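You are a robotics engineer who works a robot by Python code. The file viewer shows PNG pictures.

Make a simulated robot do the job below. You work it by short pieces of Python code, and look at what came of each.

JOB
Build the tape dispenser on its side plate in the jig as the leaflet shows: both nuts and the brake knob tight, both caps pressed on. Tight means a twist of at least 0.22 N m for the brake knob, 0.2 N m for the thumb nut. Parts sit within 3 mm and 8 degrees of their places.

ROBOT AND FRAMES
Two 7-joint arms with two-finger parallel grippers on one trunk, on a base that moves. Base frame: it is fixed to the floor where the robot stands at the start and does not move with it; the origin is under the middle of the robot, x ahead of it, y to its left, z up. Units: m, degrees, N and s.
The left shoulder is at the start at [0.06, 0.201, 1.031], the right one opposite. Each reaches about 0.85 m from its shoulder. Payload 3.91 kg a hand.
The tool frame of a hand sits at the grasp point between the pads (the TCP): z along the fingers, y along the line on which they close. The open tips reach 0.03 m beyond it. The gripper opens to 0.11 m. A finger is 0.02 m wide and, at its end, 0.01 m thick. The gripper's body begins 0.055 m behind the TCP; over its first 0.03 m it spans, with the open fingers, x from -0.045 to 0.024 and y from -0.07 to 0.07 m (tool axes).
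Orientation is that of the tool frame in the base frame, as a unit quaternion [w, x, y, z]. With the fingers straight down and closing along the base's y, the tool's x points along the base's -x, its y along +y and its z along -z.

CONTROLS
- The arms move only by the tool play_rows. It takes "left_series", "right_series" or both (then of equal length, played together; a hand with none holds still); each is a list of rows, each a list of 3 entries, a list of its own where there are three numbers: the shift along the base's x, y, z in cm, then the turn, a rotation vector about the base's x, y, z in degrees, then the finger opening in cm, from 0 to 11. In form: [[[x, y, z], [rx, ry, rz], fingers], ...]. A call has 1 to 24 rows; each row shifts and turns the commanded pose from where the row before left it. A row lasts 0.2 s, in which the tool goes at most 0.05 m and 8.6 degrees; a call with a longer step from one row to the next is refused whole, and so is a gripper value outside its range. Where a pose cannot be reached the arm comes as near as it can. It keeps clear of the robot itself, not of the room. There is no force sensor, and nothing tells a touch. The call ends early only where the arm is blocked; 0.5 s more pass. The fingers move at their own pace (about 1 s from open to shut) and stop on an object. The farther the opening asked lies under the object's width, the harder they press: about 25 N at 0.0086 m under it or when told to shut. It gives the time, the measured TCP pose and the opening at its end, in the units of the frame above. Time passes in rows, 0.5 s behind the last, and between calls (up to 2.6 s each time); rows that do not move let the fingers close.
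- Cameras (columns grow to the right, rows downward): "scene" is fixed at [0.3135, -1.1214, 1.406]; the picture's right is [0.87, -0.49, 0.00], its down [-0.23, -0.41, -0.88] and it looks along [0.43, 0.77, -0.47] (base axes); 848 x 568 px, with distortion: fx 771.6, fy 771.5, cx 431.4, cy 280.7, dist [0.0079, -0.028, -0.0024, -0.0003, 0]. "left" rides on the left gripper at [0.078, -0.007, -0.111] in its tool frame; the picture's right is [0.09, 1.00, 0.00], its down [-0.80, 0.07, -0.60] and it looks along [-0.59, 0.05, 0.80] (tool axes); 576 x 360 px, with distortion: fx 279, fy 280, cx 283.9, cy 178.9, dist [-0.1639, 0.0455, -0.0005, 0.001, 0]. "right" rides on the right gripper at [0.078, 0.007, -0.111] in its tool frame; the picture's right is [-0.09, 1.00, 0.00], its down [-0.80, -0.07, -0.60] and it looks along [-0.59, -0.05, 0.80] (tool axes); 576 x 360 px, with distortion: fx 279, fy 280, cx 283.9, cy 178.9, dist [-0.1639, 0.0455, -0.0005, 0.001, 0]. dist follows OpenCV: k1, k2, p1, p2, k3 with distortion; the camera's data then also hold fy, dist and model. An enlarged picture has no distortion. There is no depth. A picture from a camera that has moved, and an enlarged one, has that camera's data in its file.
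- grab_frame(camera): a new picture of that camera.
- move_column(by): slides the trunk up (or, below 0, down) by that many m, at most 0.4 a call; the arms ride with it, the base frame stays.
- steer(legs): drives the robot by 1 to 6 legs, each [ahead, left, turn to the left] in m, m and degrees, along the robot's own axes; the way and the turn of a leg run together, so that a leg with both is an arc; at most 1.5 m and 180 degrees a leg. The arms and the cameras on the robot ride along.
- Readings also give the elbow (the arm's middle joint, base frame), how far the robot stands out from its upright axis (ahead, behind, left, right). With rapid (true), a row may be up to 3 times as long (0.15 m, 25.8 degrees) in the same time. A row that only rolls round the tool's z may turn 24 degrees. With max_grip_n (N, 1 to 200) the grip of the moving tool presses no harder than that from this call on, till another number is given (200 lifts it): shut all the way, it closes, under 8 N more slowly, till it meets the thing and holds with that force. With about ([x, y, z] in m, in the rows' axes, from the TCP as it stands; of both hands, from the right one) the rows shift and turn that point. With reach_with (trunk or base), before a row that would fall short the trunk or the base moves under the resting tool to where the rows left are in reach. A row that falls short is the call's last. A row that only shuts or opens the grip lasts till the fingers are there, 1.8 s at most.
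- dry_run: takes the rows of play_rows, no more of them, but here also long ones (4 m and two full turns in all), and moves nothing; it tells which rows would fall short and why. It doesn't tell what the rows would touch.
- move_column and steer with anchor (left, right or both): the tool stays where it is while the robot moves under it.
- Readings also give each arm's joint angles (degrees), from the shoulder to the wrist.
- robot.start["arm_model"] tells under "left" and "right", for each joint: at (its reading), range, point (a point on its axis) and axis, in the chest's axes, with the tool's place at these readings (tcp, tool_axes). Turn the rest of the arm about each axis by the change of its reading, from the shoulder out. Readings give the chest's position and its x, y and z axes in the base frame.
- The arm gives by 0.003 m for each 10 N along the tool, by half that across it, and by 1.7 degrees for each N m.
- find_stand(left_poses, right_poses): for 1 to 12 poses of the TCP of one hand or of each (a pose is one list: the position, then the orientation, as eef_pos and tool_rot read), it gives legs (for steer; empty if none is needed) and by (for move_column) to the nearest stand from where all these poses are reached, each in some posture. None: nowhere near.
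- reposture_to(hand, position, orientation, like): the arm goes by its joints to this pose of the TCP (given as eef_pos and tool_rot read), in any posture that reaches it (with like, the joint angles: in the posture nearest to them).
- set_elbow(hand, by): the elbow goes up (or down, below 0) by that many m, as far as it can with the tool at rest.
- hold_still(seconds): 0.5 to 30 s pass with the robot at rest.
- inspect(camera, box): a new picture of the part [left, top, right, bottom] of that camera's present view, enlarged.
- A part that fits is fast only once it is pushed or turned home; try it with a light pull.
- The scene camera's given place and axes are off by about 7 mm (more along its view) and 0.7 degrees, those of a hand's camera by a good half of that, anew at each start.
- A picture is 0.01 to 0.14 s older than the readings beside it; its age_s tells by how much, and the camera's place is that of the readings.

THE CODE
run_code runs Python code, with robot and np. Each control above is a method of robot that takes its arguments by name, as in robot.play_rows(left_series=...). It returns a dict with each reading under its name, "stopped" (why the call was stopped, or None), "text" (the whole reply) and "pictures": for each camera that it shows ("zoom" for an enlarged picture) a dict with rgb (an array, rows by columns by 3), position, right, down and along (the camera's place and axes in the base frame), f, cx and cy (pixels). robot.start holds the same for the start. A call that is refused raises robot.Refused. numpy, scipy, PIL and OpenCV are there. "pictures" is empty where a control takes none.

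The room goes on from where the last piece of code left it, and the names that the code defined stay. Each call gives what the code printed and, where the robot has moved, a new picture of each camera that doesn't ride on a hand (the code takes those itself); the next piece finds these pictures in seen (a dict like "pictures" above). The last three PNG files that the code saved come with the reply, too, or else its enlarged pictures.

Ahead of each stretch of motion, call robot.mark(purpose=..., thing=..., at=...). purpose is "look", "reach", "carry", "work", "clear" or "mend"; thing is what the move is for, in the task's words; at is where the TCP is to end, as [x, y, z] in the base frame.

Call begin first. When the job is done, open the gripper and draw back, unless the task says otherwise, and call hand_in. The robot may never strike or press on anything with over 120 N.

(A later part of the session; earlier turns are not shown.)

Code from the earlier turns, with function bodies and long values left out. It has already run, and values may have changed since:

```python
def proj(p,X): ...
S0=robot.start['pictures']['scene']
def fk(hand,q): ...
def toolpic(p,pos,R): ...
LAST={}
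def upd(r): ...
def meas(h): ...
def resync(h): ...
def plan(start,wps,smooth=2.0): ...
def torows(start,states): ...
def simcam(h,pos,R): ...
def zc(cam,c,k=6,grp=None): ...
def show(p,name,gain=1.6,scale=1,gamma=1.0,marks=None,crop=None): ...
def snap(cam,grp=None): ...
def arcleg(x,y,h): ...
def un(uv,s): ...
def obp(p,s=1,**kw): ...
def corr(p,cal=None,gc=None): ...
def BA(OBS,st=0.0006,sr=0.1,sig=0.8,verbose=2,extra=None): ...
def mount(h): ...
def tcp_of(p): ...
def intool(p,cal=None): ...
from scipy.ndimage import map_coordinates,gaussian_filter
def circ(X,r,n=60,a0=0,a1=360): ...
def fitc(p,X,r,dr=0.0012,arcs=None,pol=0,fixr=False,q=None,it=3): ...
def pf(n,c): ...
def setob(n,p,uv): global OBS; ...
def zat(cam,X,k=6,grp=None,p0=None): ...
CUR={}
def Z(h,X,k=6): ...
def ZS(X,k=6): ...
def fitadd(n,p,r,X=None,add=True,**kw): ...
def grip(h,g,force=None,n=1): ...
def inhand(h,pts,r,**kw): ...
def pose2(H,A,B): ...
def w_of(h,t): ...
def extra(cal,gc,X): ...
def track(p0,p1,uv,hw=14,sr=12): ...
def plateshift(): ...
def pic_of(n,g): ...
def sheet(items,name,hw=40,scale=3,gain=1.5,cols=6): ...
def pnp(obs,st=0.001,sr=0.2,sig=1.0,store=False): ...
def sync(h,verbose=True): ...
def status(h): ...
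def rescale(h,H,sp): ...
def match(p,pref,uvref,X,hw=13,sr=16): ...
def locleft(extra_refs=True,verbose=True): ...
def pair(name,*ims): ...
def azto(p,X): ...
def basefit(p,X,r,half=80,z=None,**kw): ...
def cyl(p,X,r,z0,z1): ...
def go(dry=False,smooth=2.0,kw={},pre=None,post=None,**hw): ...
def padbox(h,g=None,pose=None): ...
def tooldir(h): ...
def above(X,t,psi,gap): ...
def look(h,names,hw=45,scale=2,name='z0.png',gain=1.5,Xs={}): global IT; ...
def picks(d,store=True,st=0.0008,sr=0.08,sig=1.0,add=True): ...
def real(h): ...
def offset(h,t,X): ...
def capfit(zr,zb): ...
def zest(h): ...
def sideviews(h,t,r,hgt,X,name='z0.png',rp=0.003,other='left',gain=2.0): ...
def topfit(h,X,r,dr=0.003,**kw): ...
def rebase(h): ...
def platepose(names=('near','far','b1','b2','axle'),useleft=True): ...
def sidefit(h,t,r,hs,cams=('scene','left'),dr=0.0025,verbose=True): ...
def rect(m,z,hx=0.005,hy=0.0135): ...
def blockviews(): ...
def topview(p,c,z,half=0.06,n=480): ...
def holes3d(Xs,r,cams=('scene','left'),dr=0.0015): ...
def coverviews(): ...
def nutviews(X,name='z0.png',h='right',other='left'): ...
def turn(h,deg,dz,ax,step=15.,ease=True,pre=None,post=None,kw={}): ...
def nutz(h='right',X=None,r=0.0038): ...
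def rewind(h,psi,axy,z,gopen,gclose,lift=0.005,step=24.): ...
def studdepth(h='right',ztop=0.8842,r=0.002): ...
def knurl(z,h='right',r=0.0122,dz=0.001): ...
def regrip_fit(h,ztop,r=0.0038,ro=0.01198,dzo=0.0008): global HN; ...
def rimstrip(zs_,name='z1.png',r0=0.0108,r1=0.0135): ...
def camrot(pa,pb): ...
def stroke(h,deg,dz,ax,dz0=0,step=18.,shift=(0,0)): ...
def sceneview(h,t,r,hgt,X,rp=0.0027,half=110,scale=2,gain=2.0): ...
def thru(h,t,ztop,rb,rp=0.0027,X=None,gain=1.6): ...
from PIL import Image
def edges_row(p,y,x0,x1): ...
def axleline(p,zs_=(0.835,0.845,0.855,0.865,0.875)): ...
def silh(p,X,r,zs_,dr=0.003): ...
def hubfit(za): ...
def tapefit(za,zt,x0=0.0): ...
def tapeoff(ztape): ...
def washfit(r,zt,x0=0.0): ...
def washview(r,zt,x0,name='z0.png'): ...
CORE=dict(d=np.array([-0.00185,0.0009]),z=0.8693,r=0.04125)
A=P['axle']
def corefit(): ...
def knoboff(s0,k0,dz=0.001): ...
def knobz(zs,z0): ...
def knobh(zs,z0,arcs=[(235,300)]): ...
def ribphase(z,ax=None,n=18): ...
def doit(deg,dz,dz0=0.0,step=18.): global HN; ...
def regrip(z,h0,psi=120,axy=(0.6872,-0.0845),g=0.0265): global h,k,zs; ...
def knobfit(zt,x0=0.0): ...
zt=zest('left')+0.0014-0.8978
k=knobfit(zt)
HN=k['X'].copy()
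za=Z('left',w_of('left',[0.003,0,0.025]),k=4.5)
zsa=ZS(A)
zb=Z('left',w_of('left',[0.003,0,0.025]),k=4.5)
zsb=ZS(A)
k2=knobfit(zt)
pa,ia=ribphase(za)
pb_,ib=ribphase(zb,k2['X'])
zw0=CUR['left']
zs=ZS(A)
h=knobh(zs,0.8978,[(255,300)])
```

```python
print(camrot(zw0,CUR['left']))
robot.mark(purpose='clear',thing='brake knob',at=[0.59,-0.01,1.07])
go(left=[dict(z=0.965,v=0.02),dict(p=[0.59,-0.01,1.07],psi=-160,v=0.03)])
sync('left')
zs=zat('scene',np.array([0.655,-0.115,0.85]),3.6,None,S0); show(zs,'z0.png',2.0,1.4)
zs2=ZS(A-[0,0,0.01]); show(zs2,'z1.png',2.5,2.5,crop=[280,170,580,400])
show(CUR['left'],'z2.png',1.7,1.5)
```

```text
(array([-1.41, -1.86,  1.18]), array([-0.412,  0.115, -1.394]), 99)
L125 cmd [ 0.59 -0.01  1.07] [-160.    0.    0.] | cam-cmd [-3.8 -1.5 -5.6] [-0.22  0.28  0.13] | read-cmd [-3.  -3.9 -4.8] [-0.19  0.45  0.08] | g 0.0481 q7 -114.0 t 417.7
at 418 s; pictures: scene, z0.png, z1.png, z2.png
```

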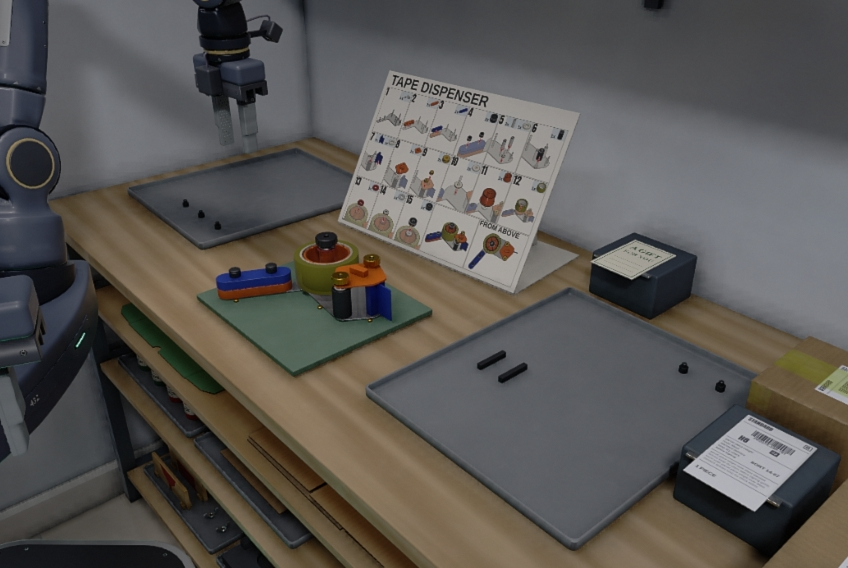

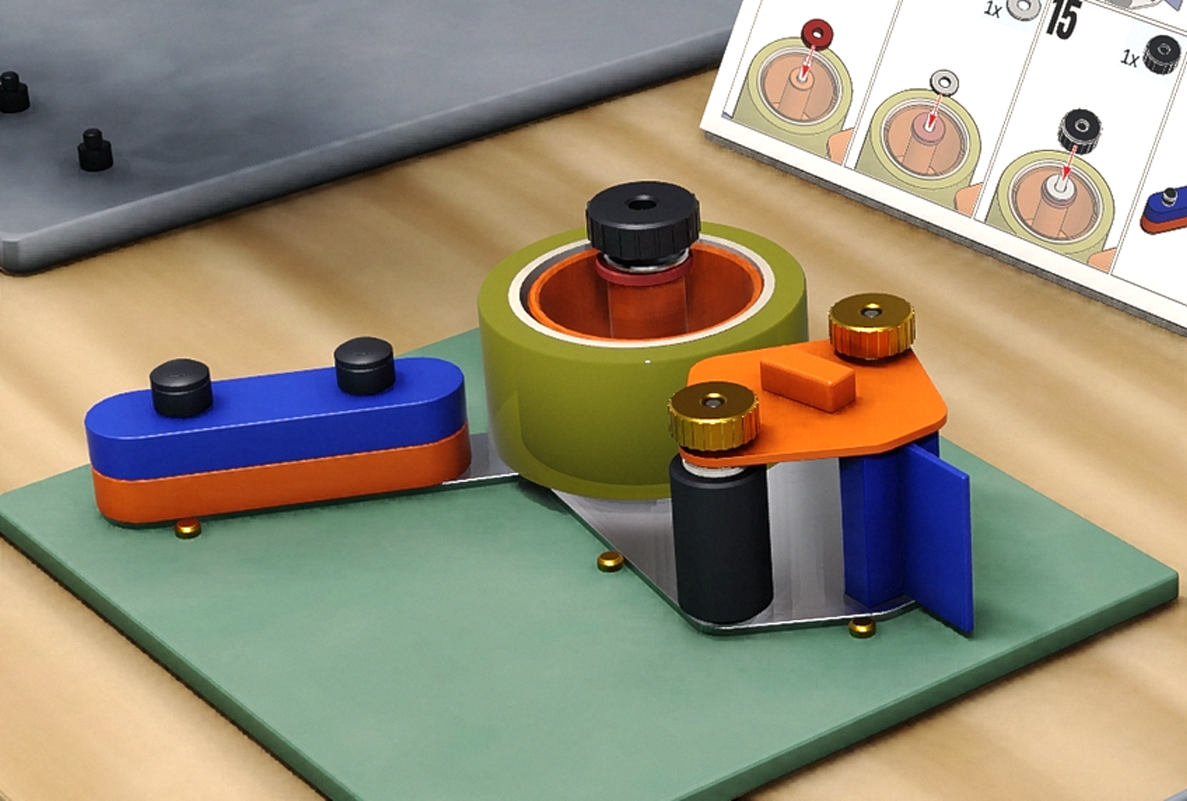

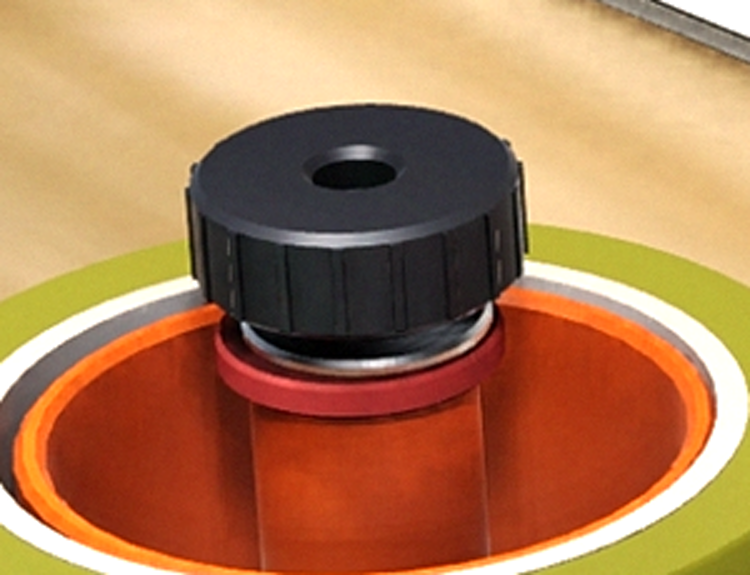

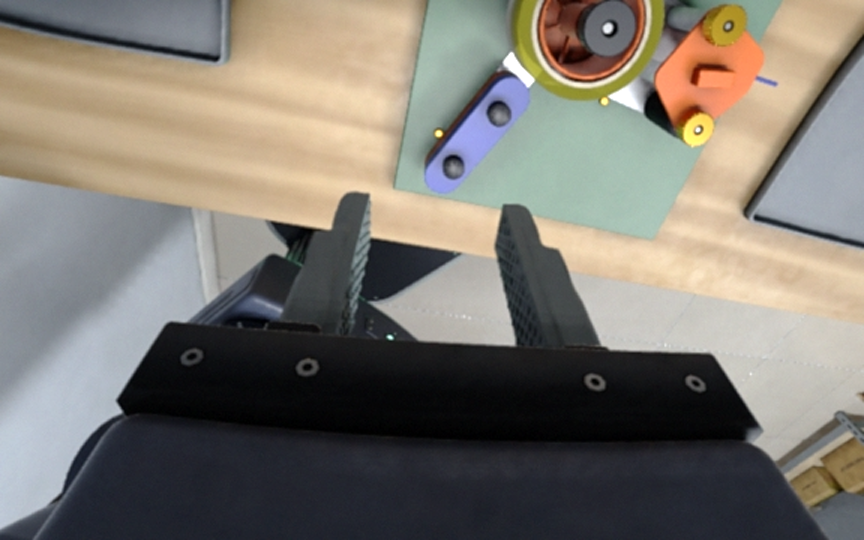

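```python
zl=zc('scene',(478,243),6); show(zl,'z0.png',1.5)
zh=zc('left',(405,50),2.2); show(zh,'z1.png',1.7,1.8)
zs=ZS(A-[0,0,0.03])
print('knob',silh(zs,A,0.0174,[0.889,0.892,0.895],0.0015))
print('red',silh(zs,A,0.015,[0.878,0.879],0.0015))
print('boss',silh(zs,A,0.012,[0.862,0.866,0.870],0.0015))
print('tape',silh(zs,A,0.051,[0.852,0.857,0.862],0.004))
zz=Z('left',np.r_[A[:2],0.875],k=5); q=corr(zz); out={}
for n,z_,r,pol in [('tip',0.8945,0.003,-1),('core',CORE['z'],CORE['r'],-1)]:
    best=None
    for dx in np.arange(-0.004,0.0041,0.002):
        for dy in np.arange(-0.004,0.0041,0.002):
            c_=fitc(zz,[A[0]+dx,A[1]+dy,z_],r,dr=0.0015,pol=pol,fixr=True,arcs=[(90,330)])
            if best is None or c_['mad']<best['mad']: best=c_
    out[n]=best; print(n,((best['X']-A)[:2]*1000).round(2),round(best['mad'],3))
show(zz,'z2.png',1.6,1.5,marks=[o['ring'] for o in out.values()])
print(LAST['left_opening'],LAST['right_opening'])
```

```text
knob [(0.889, -0.05, 33.8), (0.892, -0.05, 33.9), (0.895, 0.47, 34.75)]
red [(0.878, -0.1, 27.2), (0.879, -0.75, 28.6)]
boss [(0.862, -0.1, 24.0), (0.866, -0.1, 24.0), (0.87, -0.18, 24.05)]
tape [(0.852, -1.33, 101.73), (0.857, -1.27, 101.6), (0.862, -1.4, 101.87)]
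tip [ 0.83 -0.32] 0.063
core [-1.29  0.05] 0.059
0.0481 0.0298
at 418 s; pictures: z0.png, z1.png, z2.png
```

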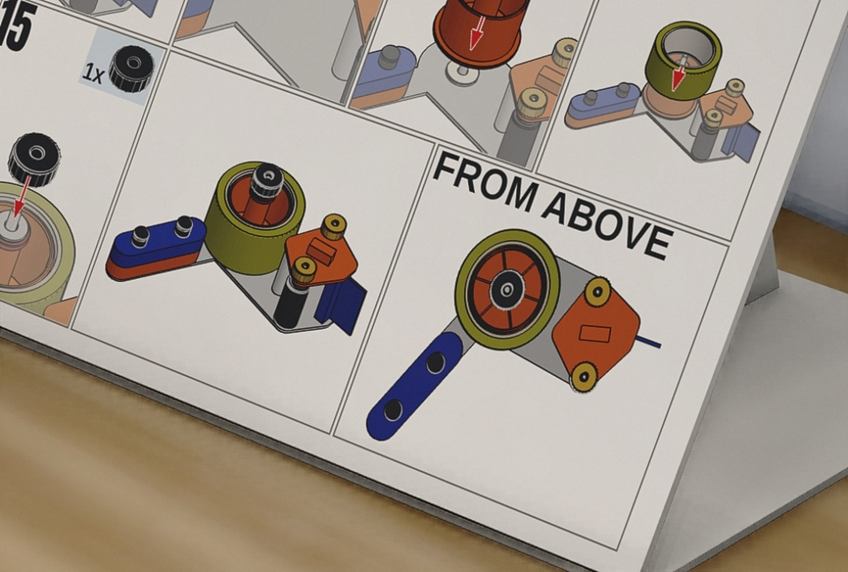

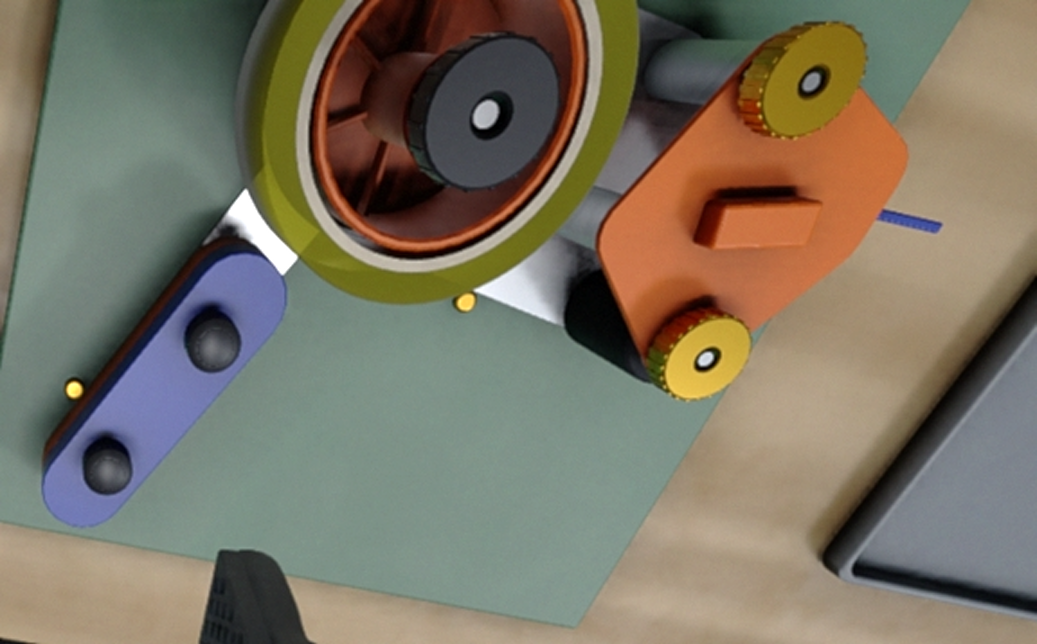

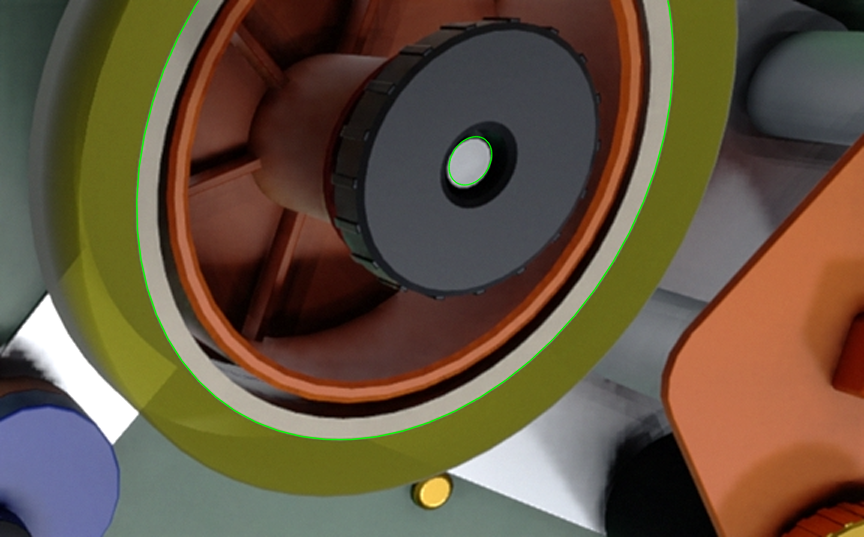

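```python
a0=robot.start['pictures']['scene']['rgb']; a1=robot.grab_frame(camera='scene')['pictures']['scene']['rgb']
show(np.hstack([a0,a1]),'z0.png',1.5)
d=np.abs(gaussian_filter(a0.astype(float),(1,1,0))-gaussian_filter(a1.astype(float),(1,1,0))).max(2)
Image.fromarray(np.clip(d*4,0,255).astype(np.uint8)).save('z1.png')
```

```text
at 418 s; pictures: z0.png, z1.png
```

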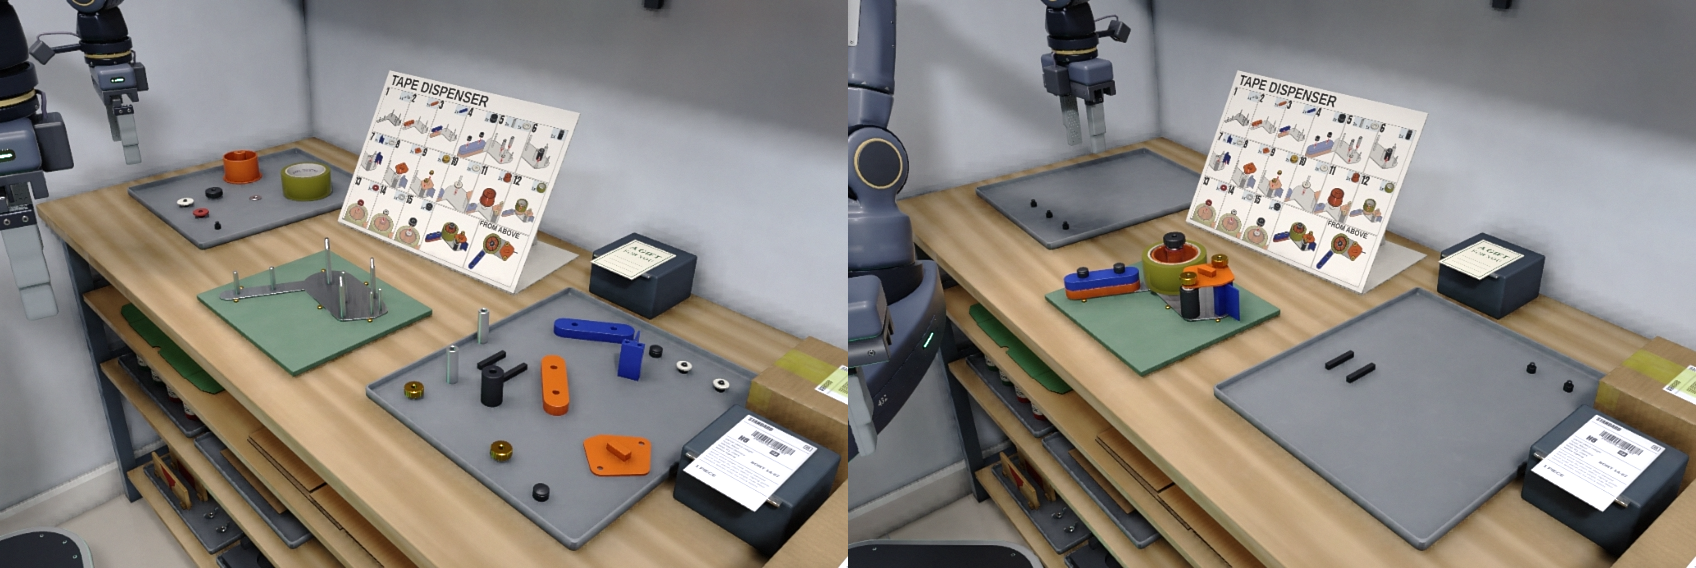

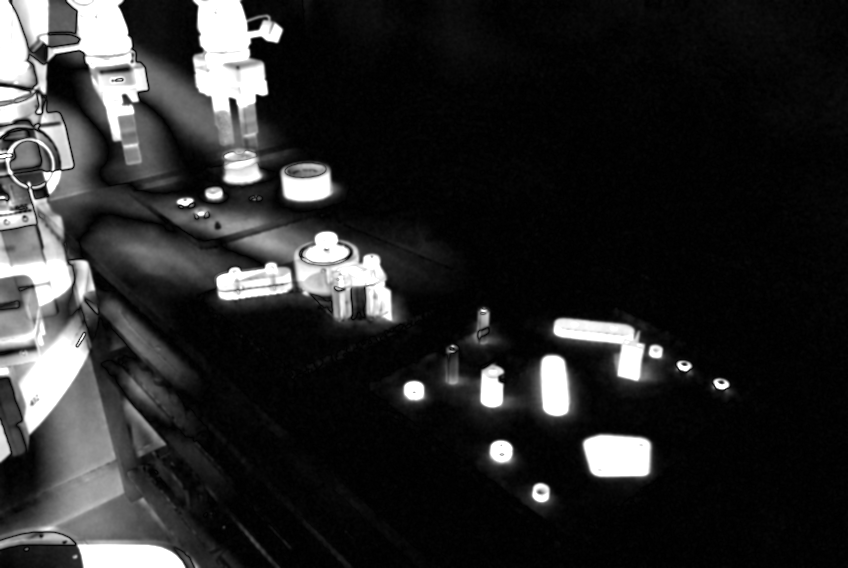

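Request:
hand_in()

```text
Handed in.
```

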